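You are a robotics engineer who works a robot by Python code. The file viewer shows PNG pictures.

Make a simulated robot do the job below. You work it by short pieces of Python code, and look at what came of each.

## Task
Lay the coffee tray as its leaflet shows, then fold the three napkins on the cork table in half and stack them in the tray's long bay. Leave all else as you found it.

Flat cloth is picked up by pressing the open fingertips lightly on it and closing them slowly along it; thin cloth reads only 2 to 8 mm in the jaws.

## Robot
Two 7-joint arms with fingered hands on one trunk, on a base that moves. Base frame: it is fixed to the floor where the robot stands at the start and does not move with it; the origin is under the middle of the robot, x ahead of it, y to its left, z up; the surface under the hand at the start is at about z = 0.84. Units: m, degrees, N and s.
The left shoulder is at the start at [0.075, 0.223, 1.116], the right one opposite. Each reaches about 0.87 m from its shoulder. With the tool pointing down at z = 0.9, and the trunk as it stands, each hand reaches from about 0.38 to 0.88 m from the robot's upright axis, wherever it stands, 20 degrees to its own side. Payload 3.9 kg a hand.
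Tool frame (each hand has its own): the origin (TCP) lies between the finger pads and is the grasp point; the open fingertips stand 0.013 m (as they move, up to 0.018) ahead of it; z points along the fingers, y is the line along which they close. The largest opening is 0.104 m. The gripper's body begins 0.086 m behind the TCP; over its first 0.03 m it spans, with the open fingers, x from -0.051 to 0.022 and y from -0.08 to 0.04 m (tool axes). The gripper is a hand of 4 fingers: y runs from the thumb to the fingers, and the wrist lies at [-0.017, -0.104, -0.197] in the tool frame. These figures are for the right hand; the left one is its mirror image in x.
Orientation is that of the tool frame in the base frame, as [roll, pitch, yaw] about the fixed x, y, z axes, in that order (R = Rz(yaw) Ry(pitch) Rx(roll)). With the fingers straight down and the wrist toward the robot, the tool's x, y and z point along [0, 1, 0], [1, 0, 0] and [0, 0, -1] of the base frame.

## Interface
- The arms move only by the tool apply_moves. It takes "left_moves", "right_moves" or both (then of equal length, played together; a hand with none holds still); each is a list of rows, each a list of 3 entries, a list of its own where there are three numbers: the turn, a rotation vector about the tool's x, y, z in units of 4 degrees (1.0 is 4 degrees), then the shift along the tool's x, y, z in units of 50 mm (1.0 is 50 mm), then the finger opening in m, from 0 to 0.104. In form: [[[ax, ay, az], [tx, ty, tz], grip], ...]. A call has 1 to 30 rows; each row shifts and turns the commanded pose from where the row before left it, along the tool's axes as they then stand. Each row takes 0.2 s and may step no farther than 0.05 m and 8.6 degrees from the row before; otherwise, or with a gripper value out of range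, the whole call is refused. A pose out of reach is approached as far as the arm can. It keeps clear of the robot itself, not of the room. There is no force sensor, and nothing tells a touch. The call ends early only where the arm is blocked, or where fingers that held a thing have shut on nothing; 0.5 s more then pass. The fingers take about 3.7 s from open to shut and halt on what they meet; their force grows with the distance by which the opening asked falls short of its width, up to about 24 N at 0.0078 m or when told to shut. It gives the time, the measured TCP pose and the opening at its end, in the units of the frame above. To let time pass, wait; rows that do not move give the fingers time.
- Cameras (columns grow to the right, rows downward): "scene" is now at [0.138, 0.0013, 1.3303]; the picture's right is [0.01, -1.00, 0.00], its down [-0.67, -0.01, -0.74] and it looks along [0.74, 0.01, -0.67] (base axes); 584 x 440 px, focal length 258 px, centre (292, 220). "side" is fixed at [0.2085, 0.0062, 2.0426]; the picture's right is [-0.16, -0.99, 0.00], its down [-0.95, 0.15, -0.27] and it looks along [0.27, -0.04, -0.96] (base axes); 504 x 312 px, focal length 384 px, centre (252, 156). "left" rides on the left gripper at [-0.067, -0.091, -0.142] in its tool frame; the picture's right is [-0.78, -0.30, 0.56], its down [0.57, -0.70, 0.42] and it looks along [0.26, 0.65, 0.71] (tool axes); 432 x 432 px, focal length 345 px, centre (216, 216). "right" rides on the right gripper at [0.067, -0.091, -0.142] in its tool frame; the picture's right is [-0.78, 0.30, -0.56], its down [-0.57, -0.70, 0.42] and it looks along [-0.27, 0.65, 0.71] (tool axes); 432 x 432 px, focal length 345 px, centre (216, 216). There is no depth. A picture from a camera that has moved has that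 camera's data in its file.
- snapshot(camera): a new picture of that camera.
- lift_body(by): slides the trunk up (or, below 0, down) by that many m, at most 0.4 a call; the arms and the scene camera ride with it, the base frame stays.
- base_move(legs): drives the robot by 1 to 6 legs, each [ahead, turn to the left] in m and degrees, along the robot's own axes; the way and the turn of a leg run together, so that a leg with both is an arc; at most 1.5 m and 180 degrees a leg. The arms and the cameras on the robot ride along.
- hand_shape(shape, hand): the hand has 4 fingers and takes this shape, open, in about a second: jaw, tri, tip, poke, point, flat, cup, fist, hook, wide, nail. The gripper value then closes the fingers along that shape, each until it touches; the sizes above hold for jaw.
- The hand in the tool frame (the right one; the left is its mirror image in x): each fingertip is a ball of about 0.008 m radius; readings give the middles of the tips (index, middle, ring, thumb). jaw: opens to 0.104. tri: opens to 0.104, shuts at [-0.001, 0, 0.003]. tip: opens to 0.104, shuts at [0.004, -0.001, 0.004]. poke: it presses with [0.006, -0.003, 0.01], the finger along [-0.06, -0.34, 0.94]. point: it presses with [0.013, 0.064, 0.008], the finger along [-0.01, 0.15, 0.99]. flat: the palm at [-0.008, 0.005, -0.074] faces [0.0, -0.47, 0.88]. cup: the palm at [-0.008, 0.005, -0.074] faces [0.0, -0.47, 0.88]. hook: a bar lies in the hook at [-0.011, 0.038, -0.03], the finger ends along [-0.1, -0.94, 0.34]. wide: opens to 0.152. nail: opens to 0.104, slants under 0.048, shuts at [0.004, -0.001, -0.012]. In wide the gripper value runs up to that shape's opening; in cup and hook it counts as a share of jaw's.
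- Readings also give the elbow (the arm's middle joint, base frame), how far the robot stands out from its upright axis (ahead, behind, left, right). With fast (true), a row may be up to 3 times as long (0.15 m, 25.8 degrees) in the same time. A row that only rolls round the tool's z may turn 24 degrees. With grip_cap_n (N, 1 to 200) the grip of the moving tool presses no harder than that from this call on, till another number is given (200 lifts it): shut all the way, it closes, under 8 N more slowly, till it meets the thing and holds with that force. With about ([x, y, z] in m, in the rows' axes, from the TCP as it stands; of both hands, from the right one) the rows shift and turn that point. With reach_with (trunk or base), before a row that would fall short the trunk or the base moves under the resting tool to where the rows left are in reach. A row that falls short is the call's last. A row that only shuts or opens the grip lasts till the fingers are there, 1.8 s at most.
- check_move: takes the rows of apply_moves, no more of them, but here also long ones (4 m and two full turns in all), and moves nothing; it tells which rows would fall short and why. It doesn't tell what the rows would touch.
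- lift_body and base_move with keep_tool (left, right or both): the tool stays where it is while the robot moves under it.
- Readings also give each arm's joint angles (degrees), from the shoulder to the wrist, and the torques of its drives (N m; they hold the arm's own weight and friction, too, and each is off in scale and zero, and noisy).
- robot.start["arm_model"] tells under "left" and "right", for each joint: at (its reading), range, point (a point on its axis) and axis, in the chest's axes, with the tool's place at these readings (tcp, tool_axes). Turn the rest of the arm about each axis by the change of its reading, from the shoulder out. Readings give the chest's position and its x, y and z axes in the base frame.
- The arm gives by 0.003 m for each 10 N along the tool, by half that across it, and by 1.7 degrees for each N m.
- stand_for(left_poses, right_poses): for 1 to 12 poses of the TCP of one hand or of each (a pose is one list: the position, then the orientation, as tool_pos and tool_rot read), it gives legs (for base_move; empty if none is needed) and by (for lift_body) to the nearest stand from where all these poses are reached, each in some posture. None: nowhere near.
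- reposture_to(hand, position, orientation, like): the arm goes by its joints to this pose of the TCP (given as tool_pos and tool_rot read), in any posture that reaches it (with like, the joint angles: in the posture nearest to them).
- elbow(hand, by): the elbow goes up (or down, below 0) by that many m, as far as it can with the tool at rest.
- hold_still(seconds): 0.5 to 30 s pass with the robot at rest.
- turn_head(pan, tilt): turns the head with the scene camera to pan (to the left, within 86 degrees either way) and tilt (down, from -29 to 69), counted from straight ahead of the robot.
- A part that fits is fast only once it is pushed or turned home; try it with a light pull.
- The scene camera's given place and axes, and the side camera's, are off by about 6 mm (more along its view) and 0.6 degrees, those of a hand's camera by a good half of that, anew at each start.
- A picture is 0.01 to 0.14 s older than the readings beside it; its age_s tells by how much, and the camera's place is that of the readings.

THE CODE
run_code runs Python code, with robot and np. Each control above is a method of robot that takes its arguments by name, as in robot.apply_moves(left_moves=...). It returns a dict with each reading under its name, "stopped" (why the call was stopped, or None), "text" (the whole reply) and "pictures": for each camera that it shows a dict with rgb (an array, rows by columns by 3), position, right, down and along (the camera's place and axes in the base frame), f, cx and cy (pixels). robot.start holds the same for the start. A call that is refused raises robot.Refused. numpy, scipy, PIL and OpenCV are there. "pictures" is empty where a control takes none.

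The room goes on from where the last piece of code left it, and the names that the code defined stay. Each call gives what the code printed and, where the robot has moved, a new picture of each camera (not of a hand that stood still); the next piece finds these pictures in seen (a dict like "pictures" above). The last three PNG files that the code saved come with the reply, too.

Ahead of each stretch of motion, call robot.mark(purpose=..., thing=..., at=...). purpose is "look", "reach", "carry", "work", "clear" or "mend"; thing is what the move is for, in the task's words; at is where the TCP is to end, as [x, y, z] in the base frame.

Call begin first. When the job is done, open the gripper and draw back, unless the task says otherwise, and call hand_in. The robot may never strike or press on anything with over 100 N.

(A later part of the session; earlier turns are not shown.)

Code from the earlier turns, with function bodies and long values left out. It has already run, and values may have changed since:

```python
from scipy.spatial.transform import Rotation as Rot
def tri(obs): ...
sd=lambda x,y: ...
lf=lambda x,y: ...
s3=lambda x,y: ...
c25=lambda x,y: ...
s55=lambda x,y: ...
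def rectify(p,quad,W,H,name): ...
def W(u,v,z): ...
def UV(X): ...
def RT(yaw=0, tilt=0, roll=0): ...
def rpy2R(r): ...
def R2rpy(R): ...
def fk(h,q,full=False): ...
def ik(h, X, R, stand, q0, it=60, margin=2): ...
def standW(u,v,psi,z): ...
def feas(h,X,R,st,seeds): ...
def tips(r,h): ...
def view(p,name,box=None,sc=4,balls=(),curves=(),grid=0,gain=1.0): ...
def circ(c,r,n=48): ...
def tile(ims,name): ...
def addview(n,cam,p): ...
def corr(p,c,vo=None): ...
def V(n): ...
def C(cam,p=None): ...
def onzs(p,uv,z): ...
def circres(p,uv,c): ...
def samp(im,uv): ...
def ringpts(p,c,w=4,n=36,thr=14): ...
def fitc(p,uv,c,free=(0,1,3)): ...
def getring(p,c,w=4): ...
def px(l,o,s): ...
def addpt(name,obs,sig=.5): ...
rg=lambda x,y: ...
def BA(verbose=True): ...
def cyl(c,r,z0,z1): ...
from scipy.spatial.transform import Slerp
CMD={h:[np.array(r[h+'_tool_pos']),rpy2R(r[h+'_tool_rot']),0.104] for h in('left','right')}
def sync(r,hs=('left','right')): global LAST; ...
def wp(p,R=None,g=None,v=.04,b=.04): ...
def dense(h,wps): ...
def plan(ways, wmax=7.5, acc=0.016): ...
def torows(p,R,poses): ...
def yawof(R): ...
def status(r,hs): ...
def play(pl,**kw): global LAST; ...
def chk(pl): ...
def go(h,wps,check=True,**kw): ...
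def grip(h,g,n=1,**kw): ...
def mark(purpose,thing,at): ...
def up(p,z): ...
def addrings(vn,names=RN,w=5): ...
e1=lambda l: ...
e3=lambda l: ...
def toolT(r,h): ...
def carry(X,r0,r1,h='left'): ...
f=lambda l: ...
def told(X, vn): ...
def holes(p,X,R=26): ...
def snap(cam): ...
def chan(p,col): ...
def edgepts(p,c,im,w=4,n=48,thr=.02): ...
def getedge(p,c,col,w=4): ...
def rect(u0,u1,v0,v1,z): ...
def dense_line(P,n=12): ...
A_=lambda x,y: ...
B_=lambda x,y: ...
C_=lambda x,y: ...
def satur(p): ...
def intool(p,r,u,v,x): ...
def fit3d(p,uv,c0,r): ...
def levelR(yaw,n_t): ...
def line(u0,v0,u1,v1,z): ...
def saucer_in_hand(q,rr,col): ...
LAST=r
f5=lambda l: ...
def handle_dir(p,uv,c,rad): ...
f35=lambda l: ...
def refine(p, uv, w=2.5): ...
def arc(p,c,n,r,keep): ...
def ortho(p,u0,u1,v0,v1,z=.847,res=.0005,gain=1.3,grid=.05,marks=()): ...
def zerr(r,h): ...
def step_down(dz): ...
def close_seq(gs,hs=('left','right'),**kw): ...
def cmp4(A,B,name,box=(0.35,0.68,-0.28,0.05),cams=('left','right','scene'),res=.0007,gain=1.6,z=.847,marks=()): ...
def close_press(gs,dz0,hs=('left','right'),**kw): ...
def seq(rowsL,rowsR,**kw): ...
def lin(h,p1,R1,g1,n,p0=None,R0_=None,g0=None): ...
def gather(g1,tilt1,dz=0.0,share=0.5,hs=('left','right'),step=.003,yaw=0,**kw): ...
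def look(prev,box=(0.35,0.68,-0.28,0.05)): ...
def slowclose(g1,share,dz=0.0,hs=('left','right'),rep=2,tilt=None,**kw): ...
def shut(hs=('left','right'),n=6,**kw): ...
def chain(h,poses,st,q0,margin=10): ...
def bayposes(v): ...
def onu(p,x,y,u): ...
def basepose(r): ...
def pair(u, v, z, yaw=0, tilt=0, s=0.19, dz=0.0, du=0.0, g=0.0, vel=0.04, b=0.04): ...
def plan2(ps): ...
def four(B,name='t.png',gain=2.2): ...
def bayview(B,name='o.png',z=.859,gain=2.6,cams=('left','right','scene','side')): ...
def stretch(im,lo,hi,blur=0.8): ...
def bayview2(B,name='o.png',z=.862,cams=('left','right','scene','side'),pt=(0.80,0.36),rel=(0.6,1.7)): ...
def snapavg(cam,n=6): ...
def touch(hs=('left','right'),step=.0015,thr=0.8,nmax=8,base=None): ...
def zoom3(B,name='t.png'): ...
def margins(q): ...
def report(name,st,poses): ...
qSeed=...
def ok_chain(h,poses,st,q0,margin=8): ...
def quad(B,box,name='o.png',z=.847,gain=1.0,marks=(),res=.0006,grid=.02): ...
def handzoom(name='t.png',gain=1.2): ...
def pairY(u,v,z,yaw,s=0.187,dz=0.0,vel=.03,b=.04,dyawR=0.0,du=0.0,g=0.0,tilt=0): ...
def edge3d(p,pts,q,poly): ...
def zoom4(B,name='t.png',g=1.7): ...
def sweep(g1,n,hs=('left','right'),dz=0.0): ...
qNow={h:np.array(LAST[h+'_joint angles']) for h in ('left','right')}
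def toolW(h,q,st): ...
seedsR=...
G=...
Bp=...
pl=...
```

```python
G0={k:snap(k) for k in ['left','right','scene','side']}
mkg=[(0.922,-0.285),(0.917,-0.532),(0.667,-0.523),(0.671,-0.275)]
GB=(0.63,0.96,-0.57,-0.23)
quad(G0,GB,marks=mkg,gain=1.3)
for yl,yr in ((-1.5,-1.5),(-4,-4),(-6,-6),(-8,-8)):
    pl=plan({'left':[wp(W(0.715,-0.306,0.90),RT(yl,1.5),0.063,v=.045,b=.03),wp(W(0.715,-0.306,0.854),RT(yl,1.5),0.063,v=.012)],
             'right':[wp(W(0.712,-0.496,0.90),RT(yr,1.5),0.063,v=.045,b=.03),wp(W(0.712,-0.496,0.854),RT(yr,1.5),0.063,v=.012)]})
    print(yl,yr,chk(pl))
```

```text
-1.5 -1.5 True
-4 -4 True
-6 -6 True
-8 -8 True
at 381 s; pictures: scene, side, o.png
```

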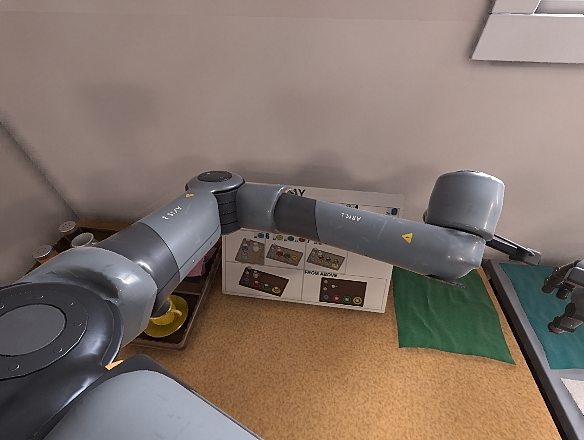

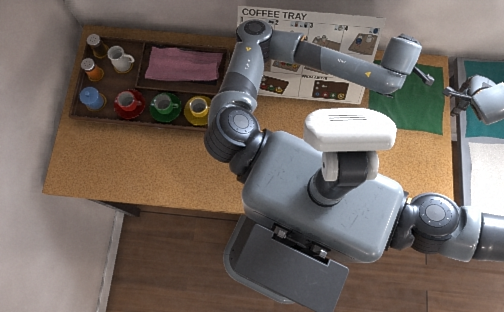

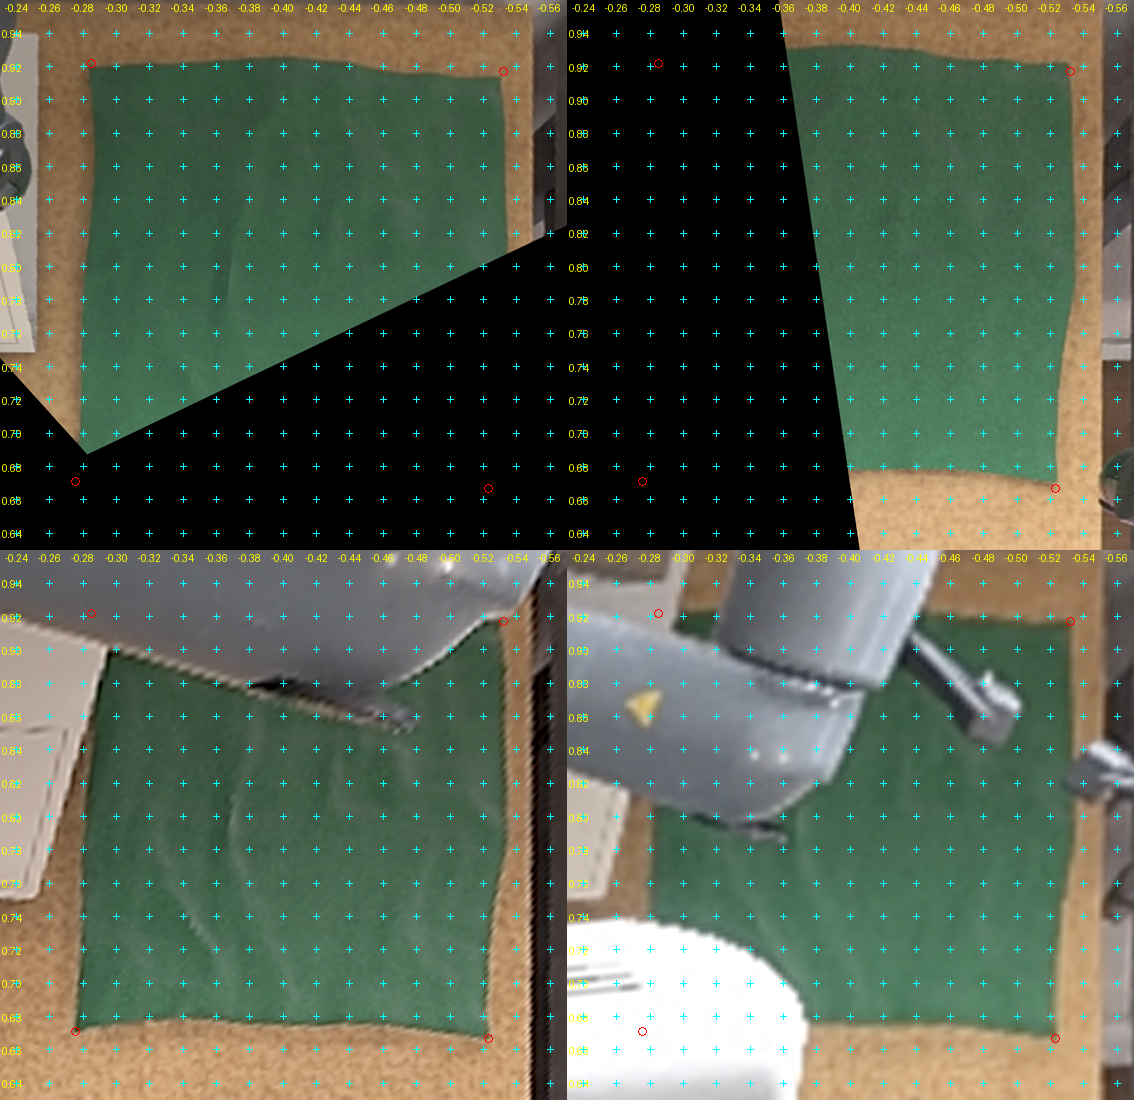

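```python
YG=-3
pl=plan({'left':[wp(W(0.709,-0.307,0.90),RT(YG,1.3),0.066,v=.045,b=.03),wp(W(0.709,-0.307,0.8555),RT(YG,1.3),0.066,v=.012)],
         'right':[wp(W(0.708,-0.496,0.90),RT(YG,1.3),0.066,v=.045,b=.03),wp(W(0.708,-0.496,0.8548),RT(YG,1.3),0.066,v=.012)]})
if chk(pl): r=play(pl,grip_cap_n=14)
for h in pl: print(h,LAST[h+'_fingertips'],LAST[h+'_joint torques'])
G1=handzoom(gain=1.5)
```

```text
left uv [ 0.7085 -0.3065  0.8562] err mm [-0.5  0.5  0.7] yaw -2.9 rot err 0.3 w 0.064 elbow [0.6769 0.0538 1.0912] q [53.9, 13.6, -86.9, 94.9, 17.8, -95.5, 113.1]
right uv [ 0.709  -0.4942  0.8565] err mm [1.  1.8 1.7] yaw -2.7 rot err 0.4 w 0.0664 elbow [ 0.3495 -0.5745  1.2741] q [63.5, 81.6, -95.4, 97.8, -114.6, 17.3, -146.6]
stopped None t 383.8 chest [ 0.3002 -0.0491  1.2569]
left [[-0.0101, 0.0397, 0.0038], [0.0118, 0.0409, 0.0032], [0.0305, -0.0069, -0.0545], [0.0012, -0.0407, 0.0033]] [10.72, -1.11, 8.13, 3.29, -1.07, -0.29, -0.05]
right [[0.0108, 0.0411, 0.0039], [-0.0114, 0.0408, 0.0042], [-0.0297, -0.0074, -0.0543], [-0.0006, -0.0418, 0.0029]] [9.33, 10.14, 4.62, -0.37, 0.58, -0.27, -0.2]
at 384 s; pictures: scene, right, left, side, t.png
```

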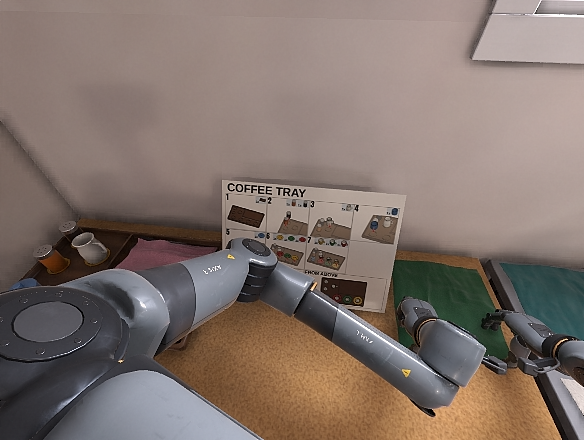

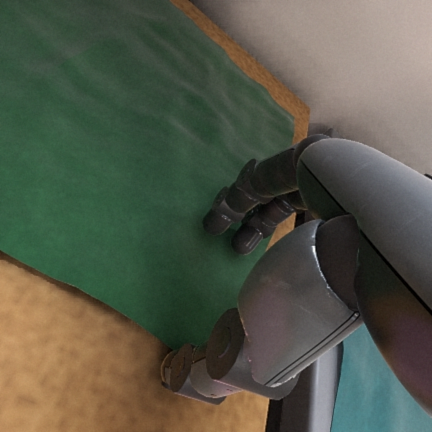

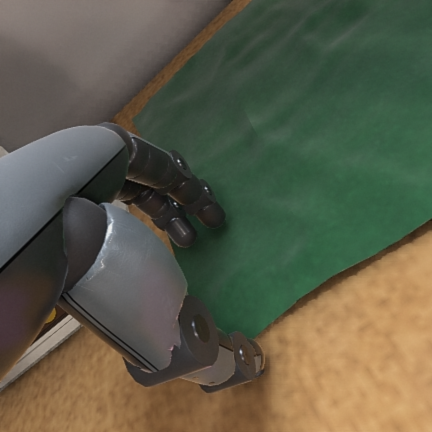

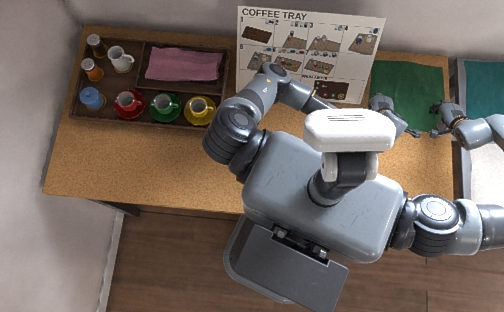

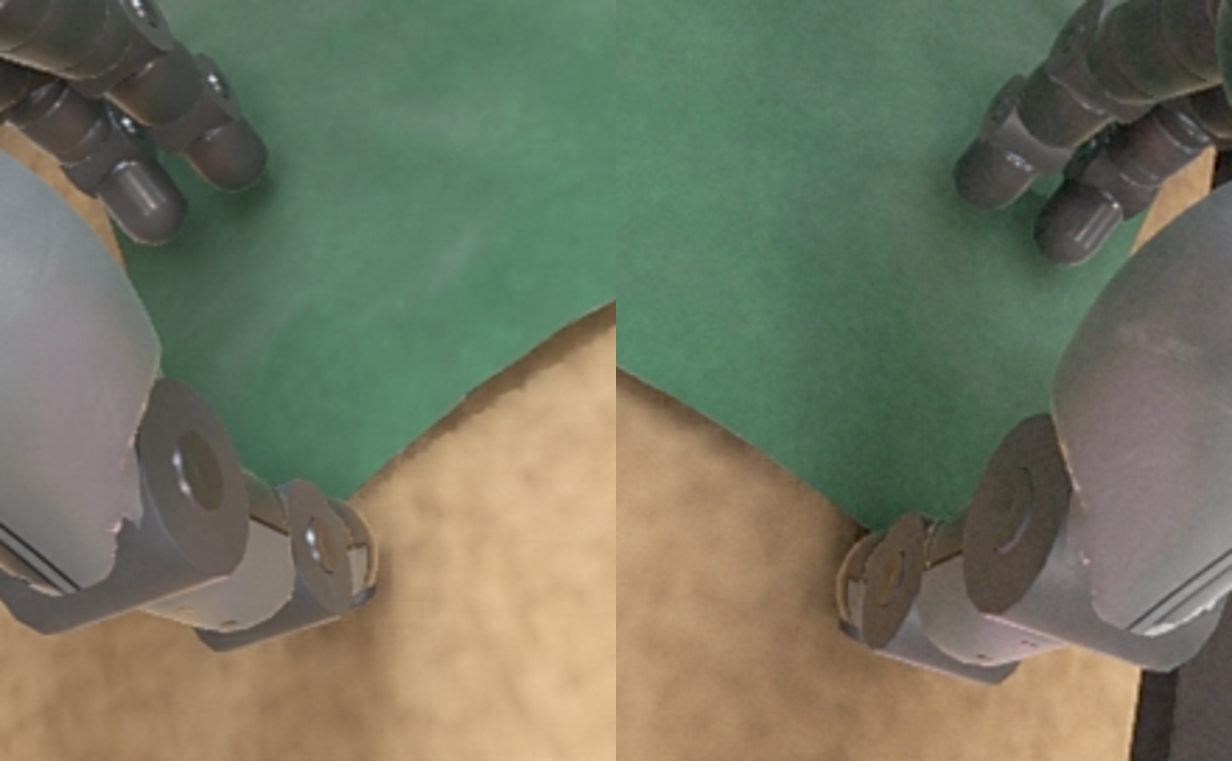

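```python
mark('work','green napkin',W(0.716,-0.307,0.857))
slowclose(0.030,-0.15,dz={'left':.0017,'right':.0006})
G2=handzoom(gain=1.5)
quad(G2,GB,marks=mkg,gain=1.3)
```

```text
time_s: 388.2
left_tool_pos: [0.6098, -0.4795, 0.8567]
left_tool_rot: [179.1, 0.1, 72.2]
left_width: 0.051
left_shape: tri
left_fingertips: [[-0.0098, 0.0315, 0.0045], [0.0111, 0.0323, 0.0044], [0.0305, -0.0069, -0.0545], [0.0002, -0.037, 0.0023]]
left_joint angles: [53.9, 14.0, -86.5, 94.9, 17.7, -95.1, 112.8]
left_joint torques: [12.43, -2.4, 8.09, 3.09, -1.4, -0.38, 0.0]
left_elbow: [0.6691, -0.12, 1.091]
right_tool_pos: [0.5618, -0.661, 0.8568]
right_tool_rot: [178.8, -0.3, 72.4]
right_width: 0.0529
right_shape: tri
right_fingertips: [[0.0099, 0.0309, 0.0039], [-0.0112, 0.0321, 0.0039], [-0.0297, -0.0074, -0.0543], [-0.0011, -0.0383, 0.0033]]
right_joint angles: [63.8, 81.3, -95.4, 97.4, -114.0, 17.5, -147.1]
right_joint torques: [9.67, 12.12, 5.96, -0.37, 0.49, -0.48, -0.12]
right_elbow: [0.192, -0.6451, 1.274]
left joints allow a turn about the tool's z of: [100.0, -60.0]
right joints allow a turn about the tool's z of: [0.0, 0.0]
trunk travel left (down, up): [-0.71, 0.23]
robot x, y, heading: [0.2793, -0.1298, -34.5]
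stands out: [0.6, 0.24, 0.3, 0.55]
chest position: [0.2779, -0.1255, 1.2567]
chest axes: [[0.8229, -0.5682, -0.0002], [0.5682, 0.8229, 0.0001], [0.0001, -0.0002, 1.0]]
head pan, tilt: [27.0, 44.9]
stopped in row 12 (right hand): the held thing left the tool; the commanded pose is now the measured one
left uv [ 0.7126 -0.3066  0.8567] err mm [-1.8  0.7  2.9] yaw -2.9 rot err 0.4 w 0.051 elbow [0.6775 0.0561 1.091 ] q [53.9, 14.0, -86.5, 94.9, 17.7, -95.1, 112.8]
right uv [ 0.7129 -0.4943  0.8568] err mm [-0.5  2.   2.6] yaw -2.7 rot err 0.4 w 0.0529 elbow [ 0.3514 -0.574   1.274 ] q [63.8, 81.3, -95.4, 97.4, -114.0, 17.5, -147.1]
stopped stopped in row 12 (right hand): the held thing left the tool; the commanded pose is now the measured one t 388.2 chest [ 0.3008 -0.0498  1.2567]
move fell short
left [[-0.0098, 0.0315, 0.0045], [0.0111, 0.0323, 0.0044], [0.0305, -0.0069, -0.0545], [0.0002, -0.037, 0.0023]] [12.43, -2.4, 8.09, 3.09, -1.4, -0.38, 0.0]
right [[0.0099, 0.0309, 0.0039], [-0.0112, 0.0321, 0.0039], [-0.0297, -0.0074, -0.0543], [-0.0011, -0.0383, 0.0033]] [9.67, 12.12, 5.96, -0.37, 0.49, -0.48, -0.12]
at 388 s; pictures: scene, right, left, side, t.png, o.png
```

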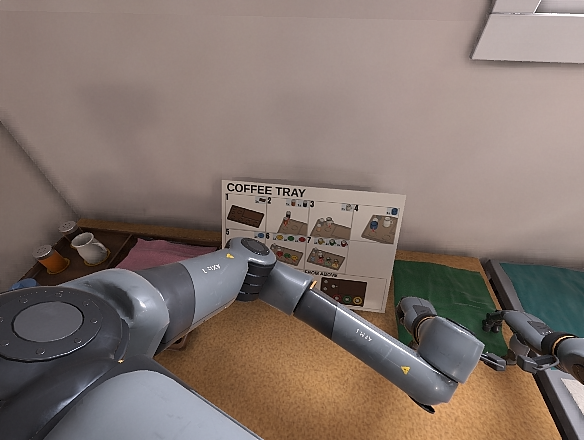

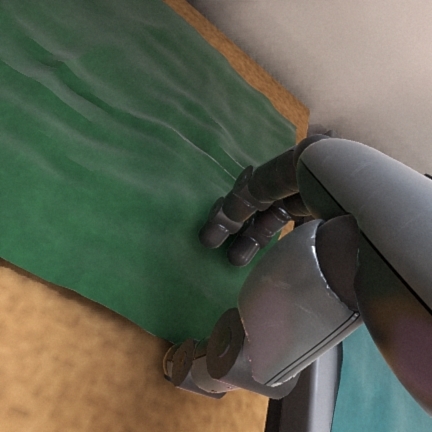

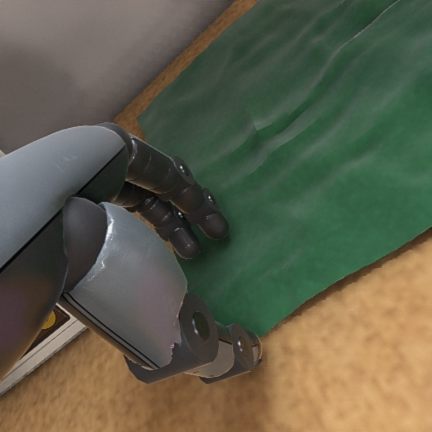

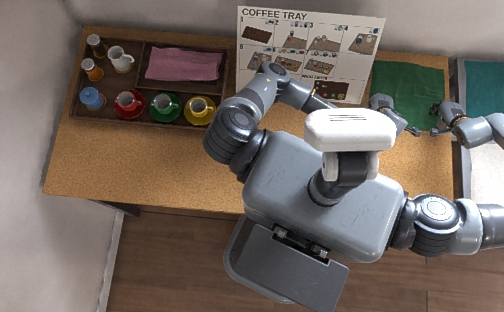

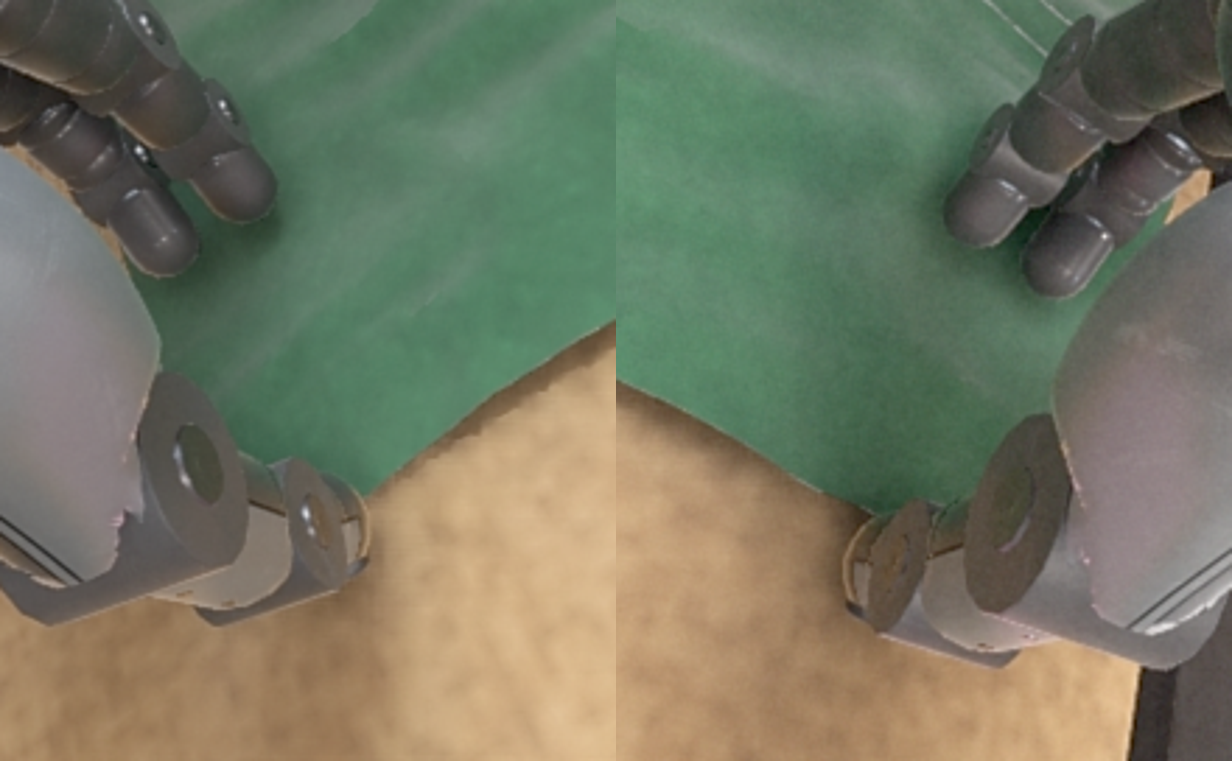

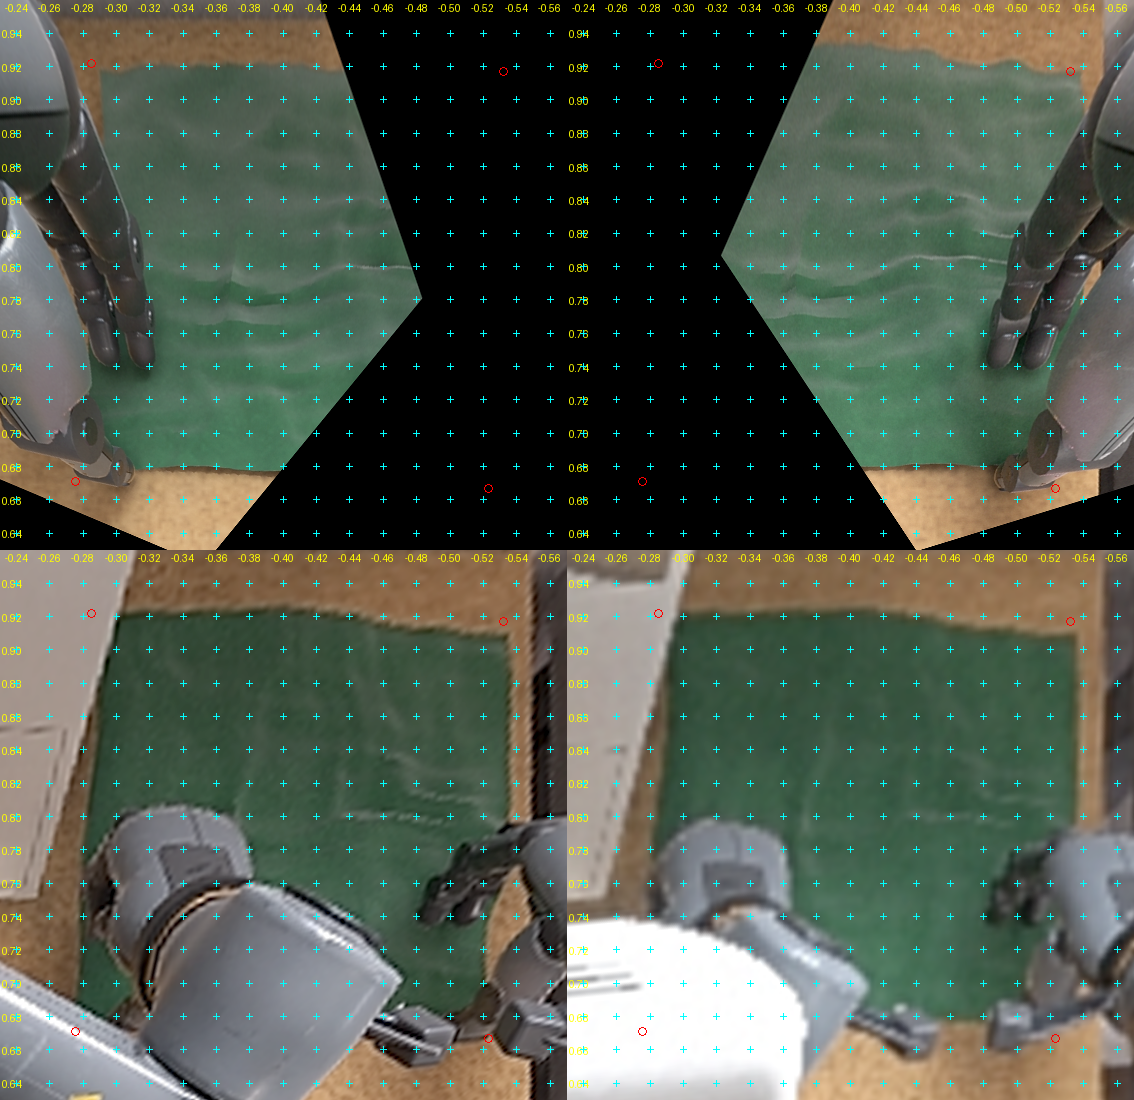

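```python
for h in ('left','right'): CMD[h][2]=0.051
slowclose(0.027,-0.1,dz={'left':.0022,'right':.0020},grip_cap_n=16)
G3=handzoom(gain=1.5)
quad(G3,GB,marks=mkg,gain=1.3)
```

```text
left uv [ 0.7136 -0.3071  0.8557] err mm [-1.4 -0.4  1.2] yaw -2.9 rot err 0.3 w 0.0221 elbow [0.6776 0.055  1.0912] q [53.9, 13.8, -86.7, 94.5, 17.5, -94.8, 112.9]
right uv [ 0.7152 -0.4944  0.8573] err mm [-0.1  0.   2.5] yaw -2.7 rot err 0.2 w 0.0235 elbow [ 0.3533 -0.5734  1.2731] q [63.8, 80.9, -95.4, 96.9, -113.7, 17.3, -147.3]
stopped None t 394.1 chest [ 0.3004 -0.0492  1.2568]
left [[-0.0084, 0.0165, 0.0047], [0.0108, 0.0168, 0.0028], [0.0304, -0.0068, -0.0609], [-0.0002, -0.0147, 0.0024]] [11.06, -1.27, 7.09, 3.2, -0.84, -0.41, -0.06]
right [[0.0086, 0.0224, 0.0045], [-0.0107, 0.0212, 0.0043], [-0.0297, -0.0074, -0.0543], [0.0003, -0.0193, 0.0033]] [8.42, 10.36, 3.71, -0.61, 0.5, 0.19, -0.28]
at 394 s; pictures: scene, right, left, side, t.png, o.png
```

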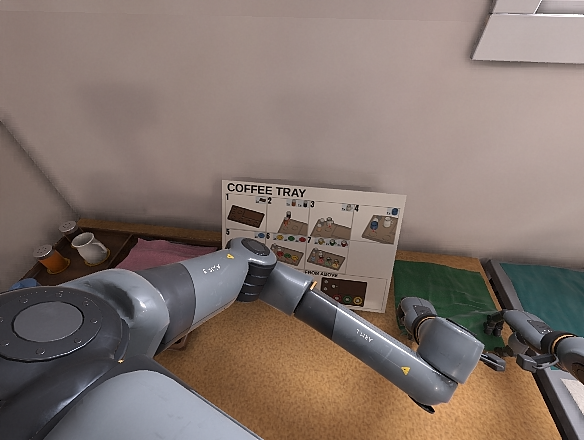

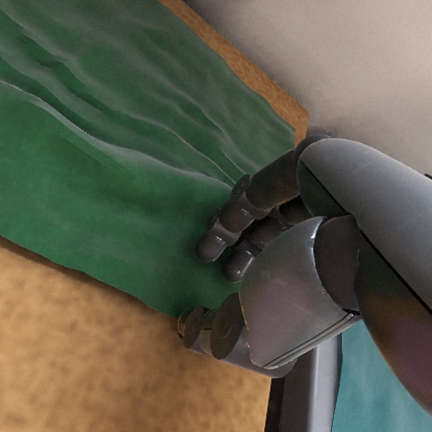

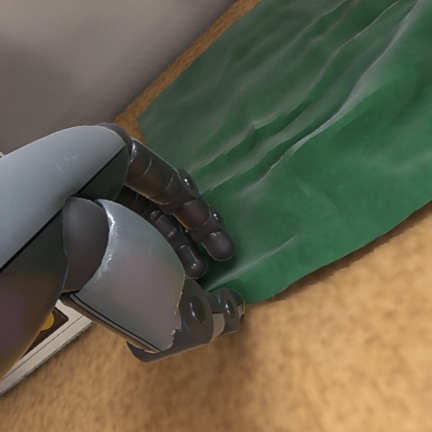

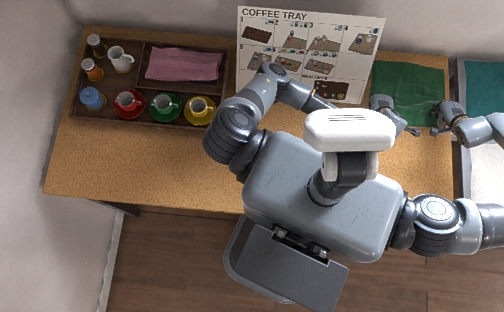

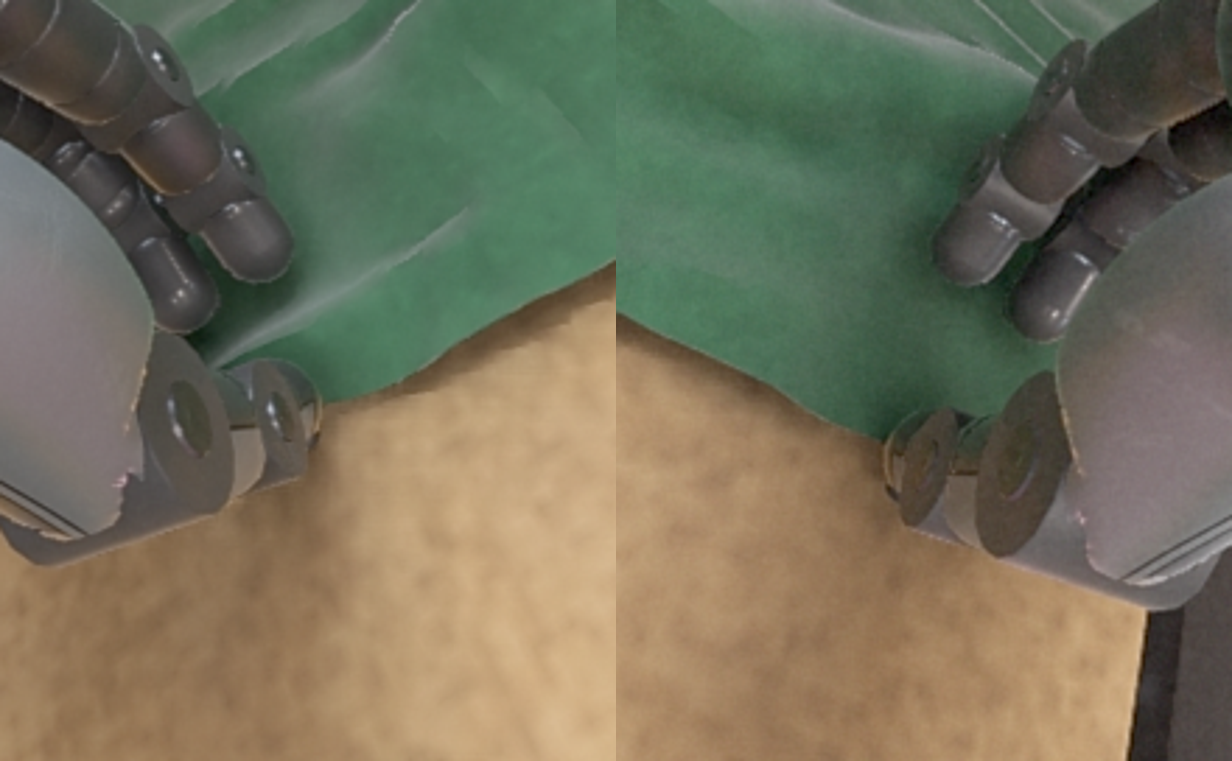

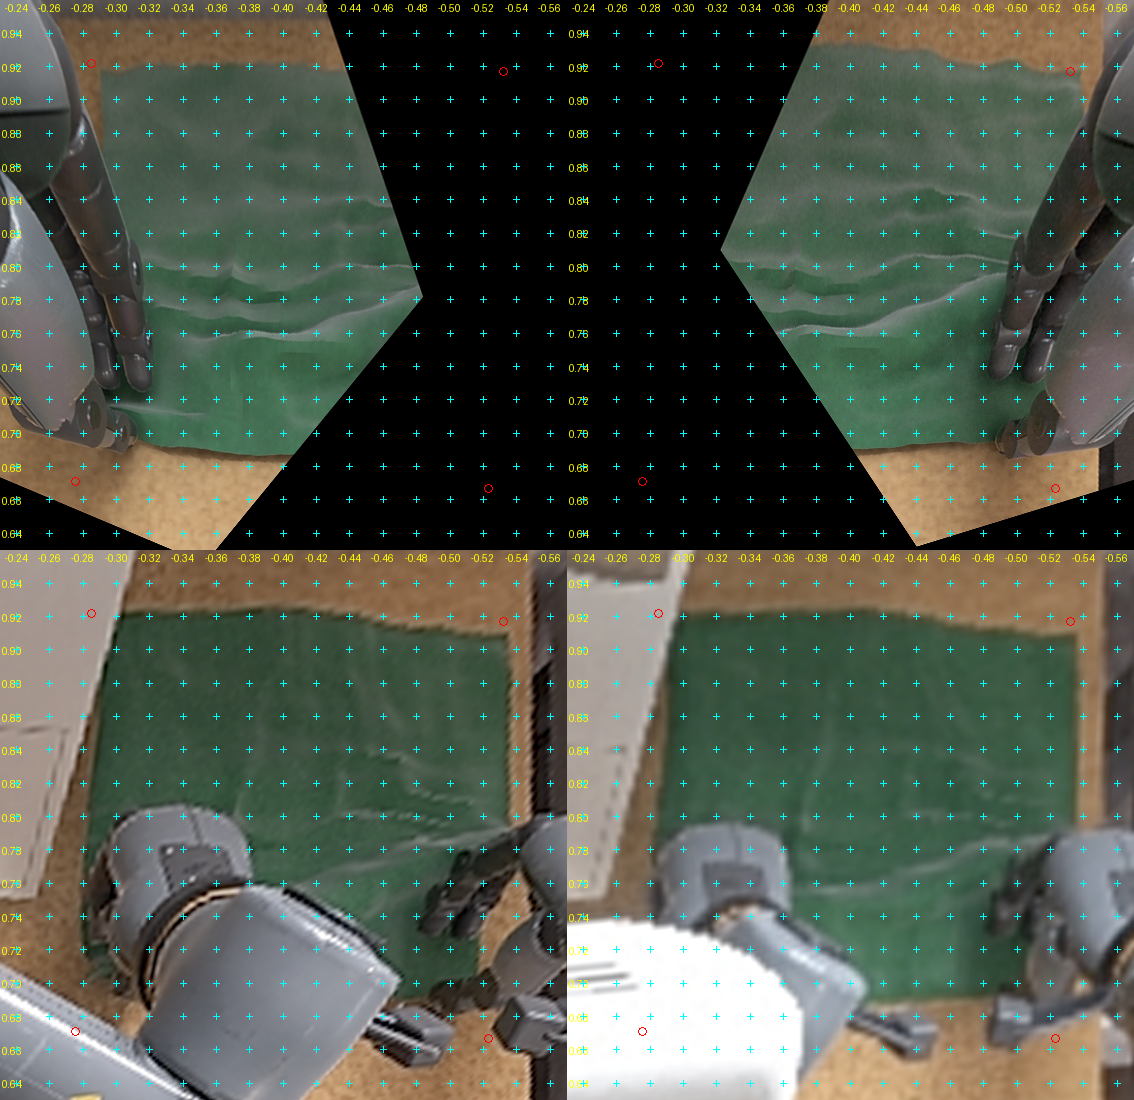

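```python
B=handzoom('t.png',gain=1.3)
print(GB, mkg)
quad(B,GB,marks=mkg,gain=1.3)
for h in ('left','right'): print(h,LAST[h+'_fingertips'],LAST[h+'_width'])
```

```text
(0.63, 0.96, -0.57, -0.23) [(0.922, -0.285), (0.917, -0.532), (0.667, -0.523), (0.671, -0.275)]
left [[-0.0084, 0.0165, 0.0047], [0.0108, 0.0168, 0.0028], [0.0304, -0.0068, -0.0609], [-0.0002, -0.0147, 0.0024]] 0.0221
right [[0.0086, 0.0224, 0.0045], [-0.0107, 0.0212, 0.0043], [-0.0297, -0.0074, -0.0543], [0.0003, -0.0193, 0.0033]] 0.0235
at 394 s; pictures: t.png, o.png
```

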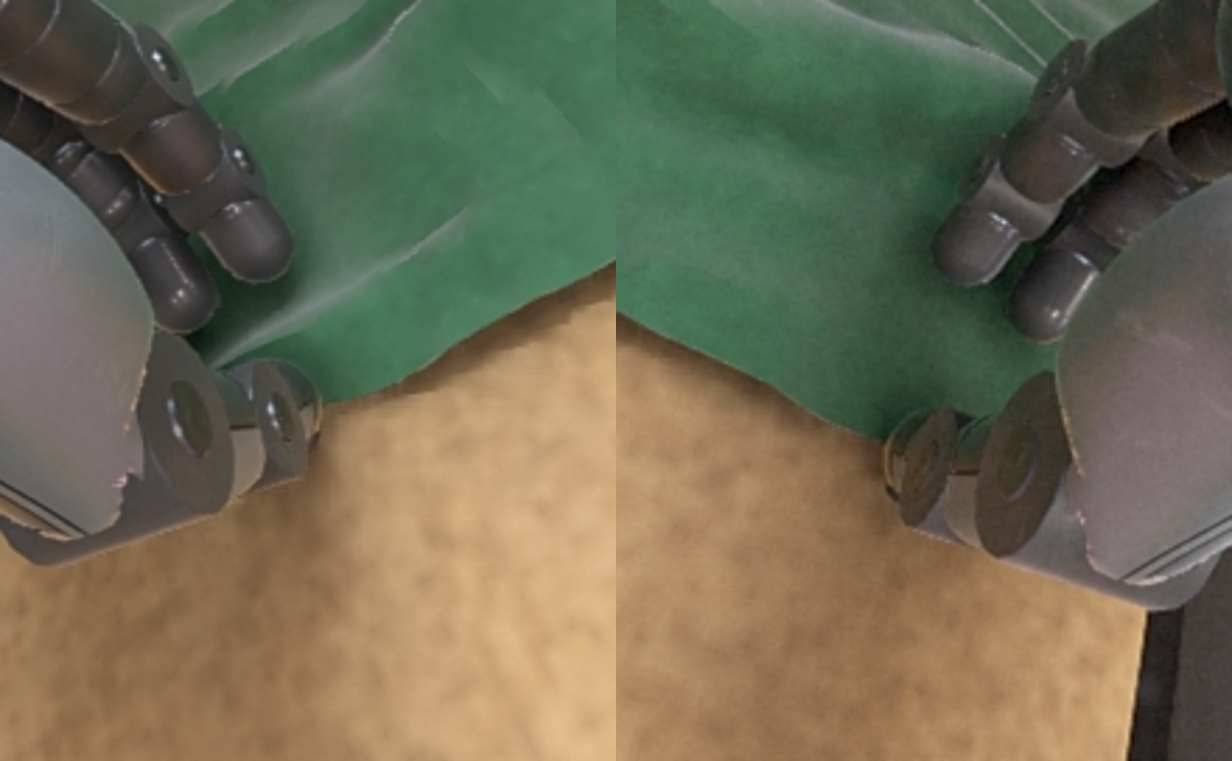

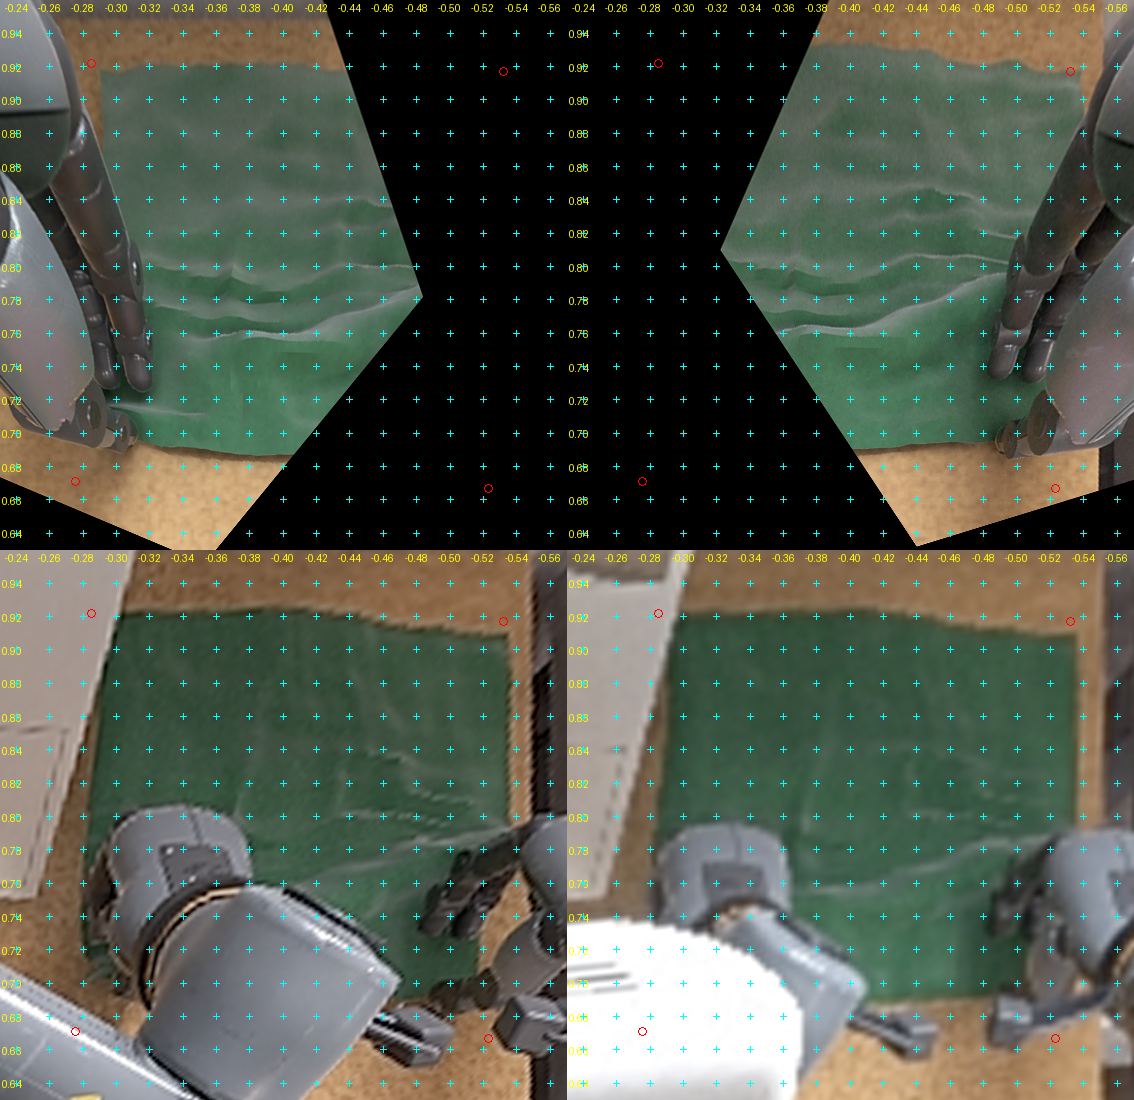

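```python
pl={}
for h,tl,dz,gs in (('left',0.8,.0004,[.027,.027,.024,.024,.024,.021,.021,.021]),('right',0.3,0.0,[.024,.024,.021,.021,.018,.018,.015,.015])):
    p0,R_,g0=CMD[h]
    R1=RT(-3,tl);sl=Slerp([0,1],Rot.from_matrix([R_,R1]))
    pl[h]=[(p0-np.array([0,0,dz*min(1,(i+1)/2)+.00003*(i+1)]),sl(min(1,(i+1)/2)).as_matrix(),g) for i,g in enumerate(gs)]
try: play(pl)
except RuntimeError as e: print(e)
for h in ('left','right'): print(h,LAST[h+'_fingertips'],LAST[h+'_width'])
B=handzoom('t.png',gain=1.3)
```

```text
left uv [ 0.7139 -0.3073  0.8561] err mm [-1.1 -0.6  2.2] yaw -2.9 rot err 0.5 w 0.0168 elbow [0.6776 0.055  1.0912] q [53.9, 13.9, -86.7, 94.5, 17.4, -94.8, 112.9]
right uv [ 0.714  -0.4944  0.8557] err mm [-1.2  0.   1.1] yaw -3.3 rot err 0.4 w 0.0145 elbow [ 0.3543 -0.5732  1.2731] q [64.0, 80.6, -95.4, 96.7, -113.7, 18.4, -146.9]
stopped None t 397.0 chest [ 0.3    -0.0492  1.2568]
left [[-0.0084, 0.0165, 0.0047], [0.011, 0.016, 0.0035], [0.0295, -0.0059, -0.0589], [-0.001, -0.0132, 0.0018]] 0.0168
right [[0.008, 0.0122, 0.003], [-0.0115, 0.0128, 0.0032], [-0.0299, -0.0067, -0.0588], [0.0003, -0.0107, 0.0008]] 0.0145
at 397 s; pictures: scene, right, left, side, t.png
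```

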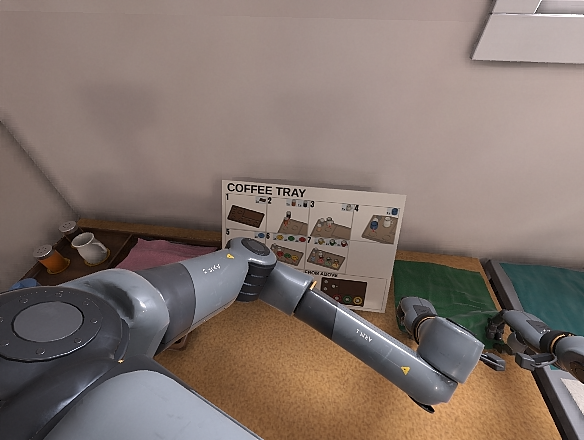

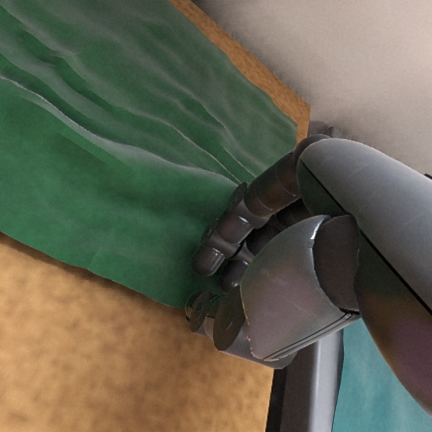

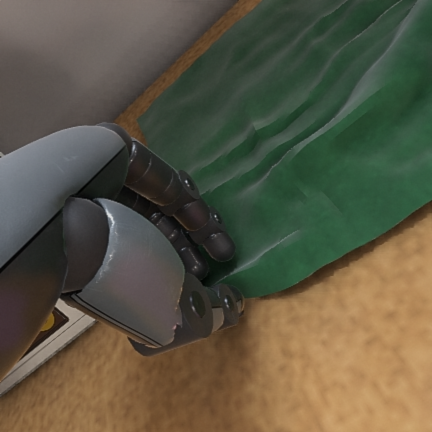

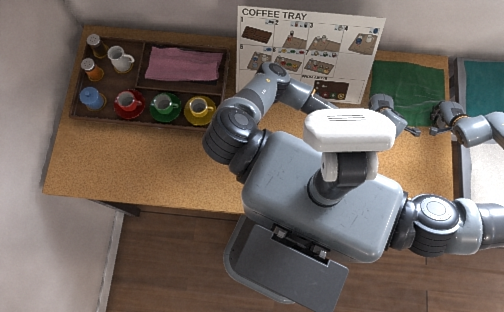

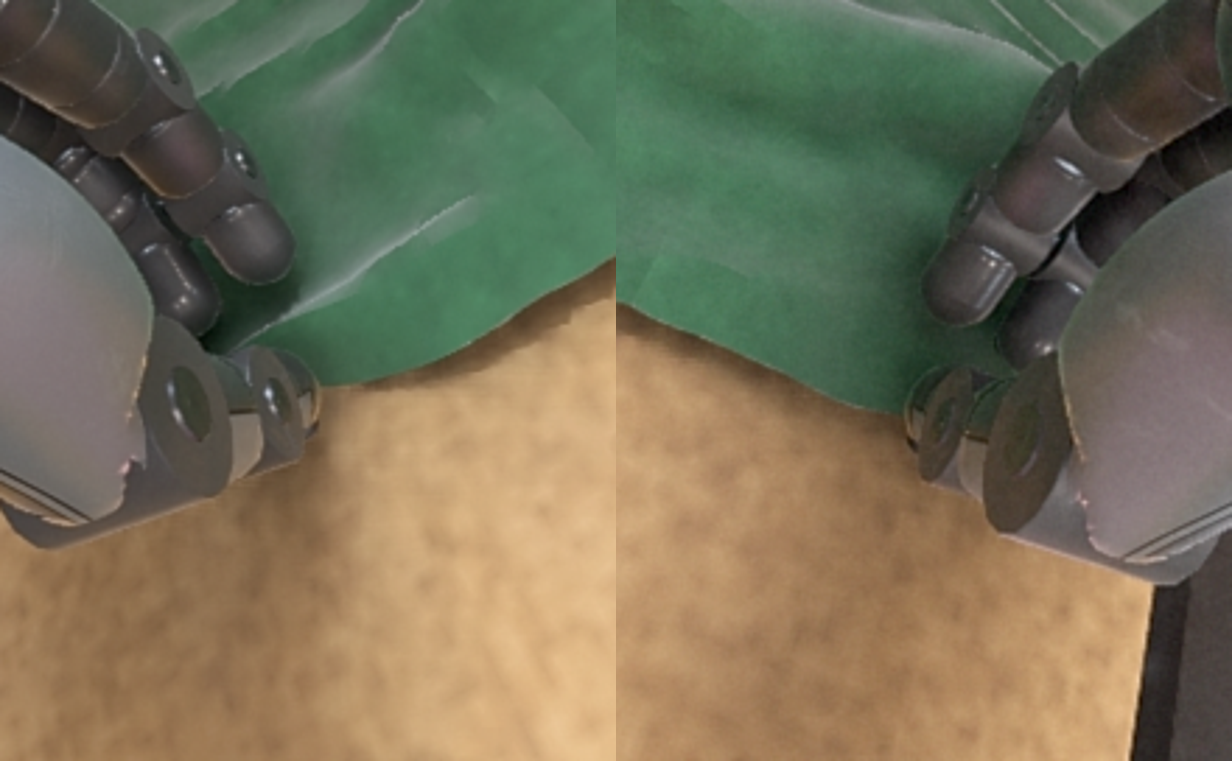

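```python
shut(('left',),grip_cap_n=20)
B=handzoom('t.png',gain=1.3)
quad(B,GB,marks=mkg,gain=1.3)
```

```text
left uv [ 0.7133 -0.3071  0.8556] err mm [-1.7 -0.4  2. ] yaw -3.0 rot err 0.4 w 0.0069 elbow [0.6776 0.055  1.0912] q [53.8, 13.8, -86.6, 94.5, 17.5, -94.7, 112.8]
stopped None t 398.8 chest [ 0.2998 -0.0493  1.2568]
left [[-0.0085, 0.0114, 0.0031], [0.0116, 0.0101, 0.0027], [0.0301, -0.0039, -0.0638], [-0.0016, -0.0037, 0.0006]] [11.79, -0.93, 7.9, 2.46, -1.17, -0.47, 0.0]
at 399 s; pictures: scene, right, left, side, t.png, o.png
```

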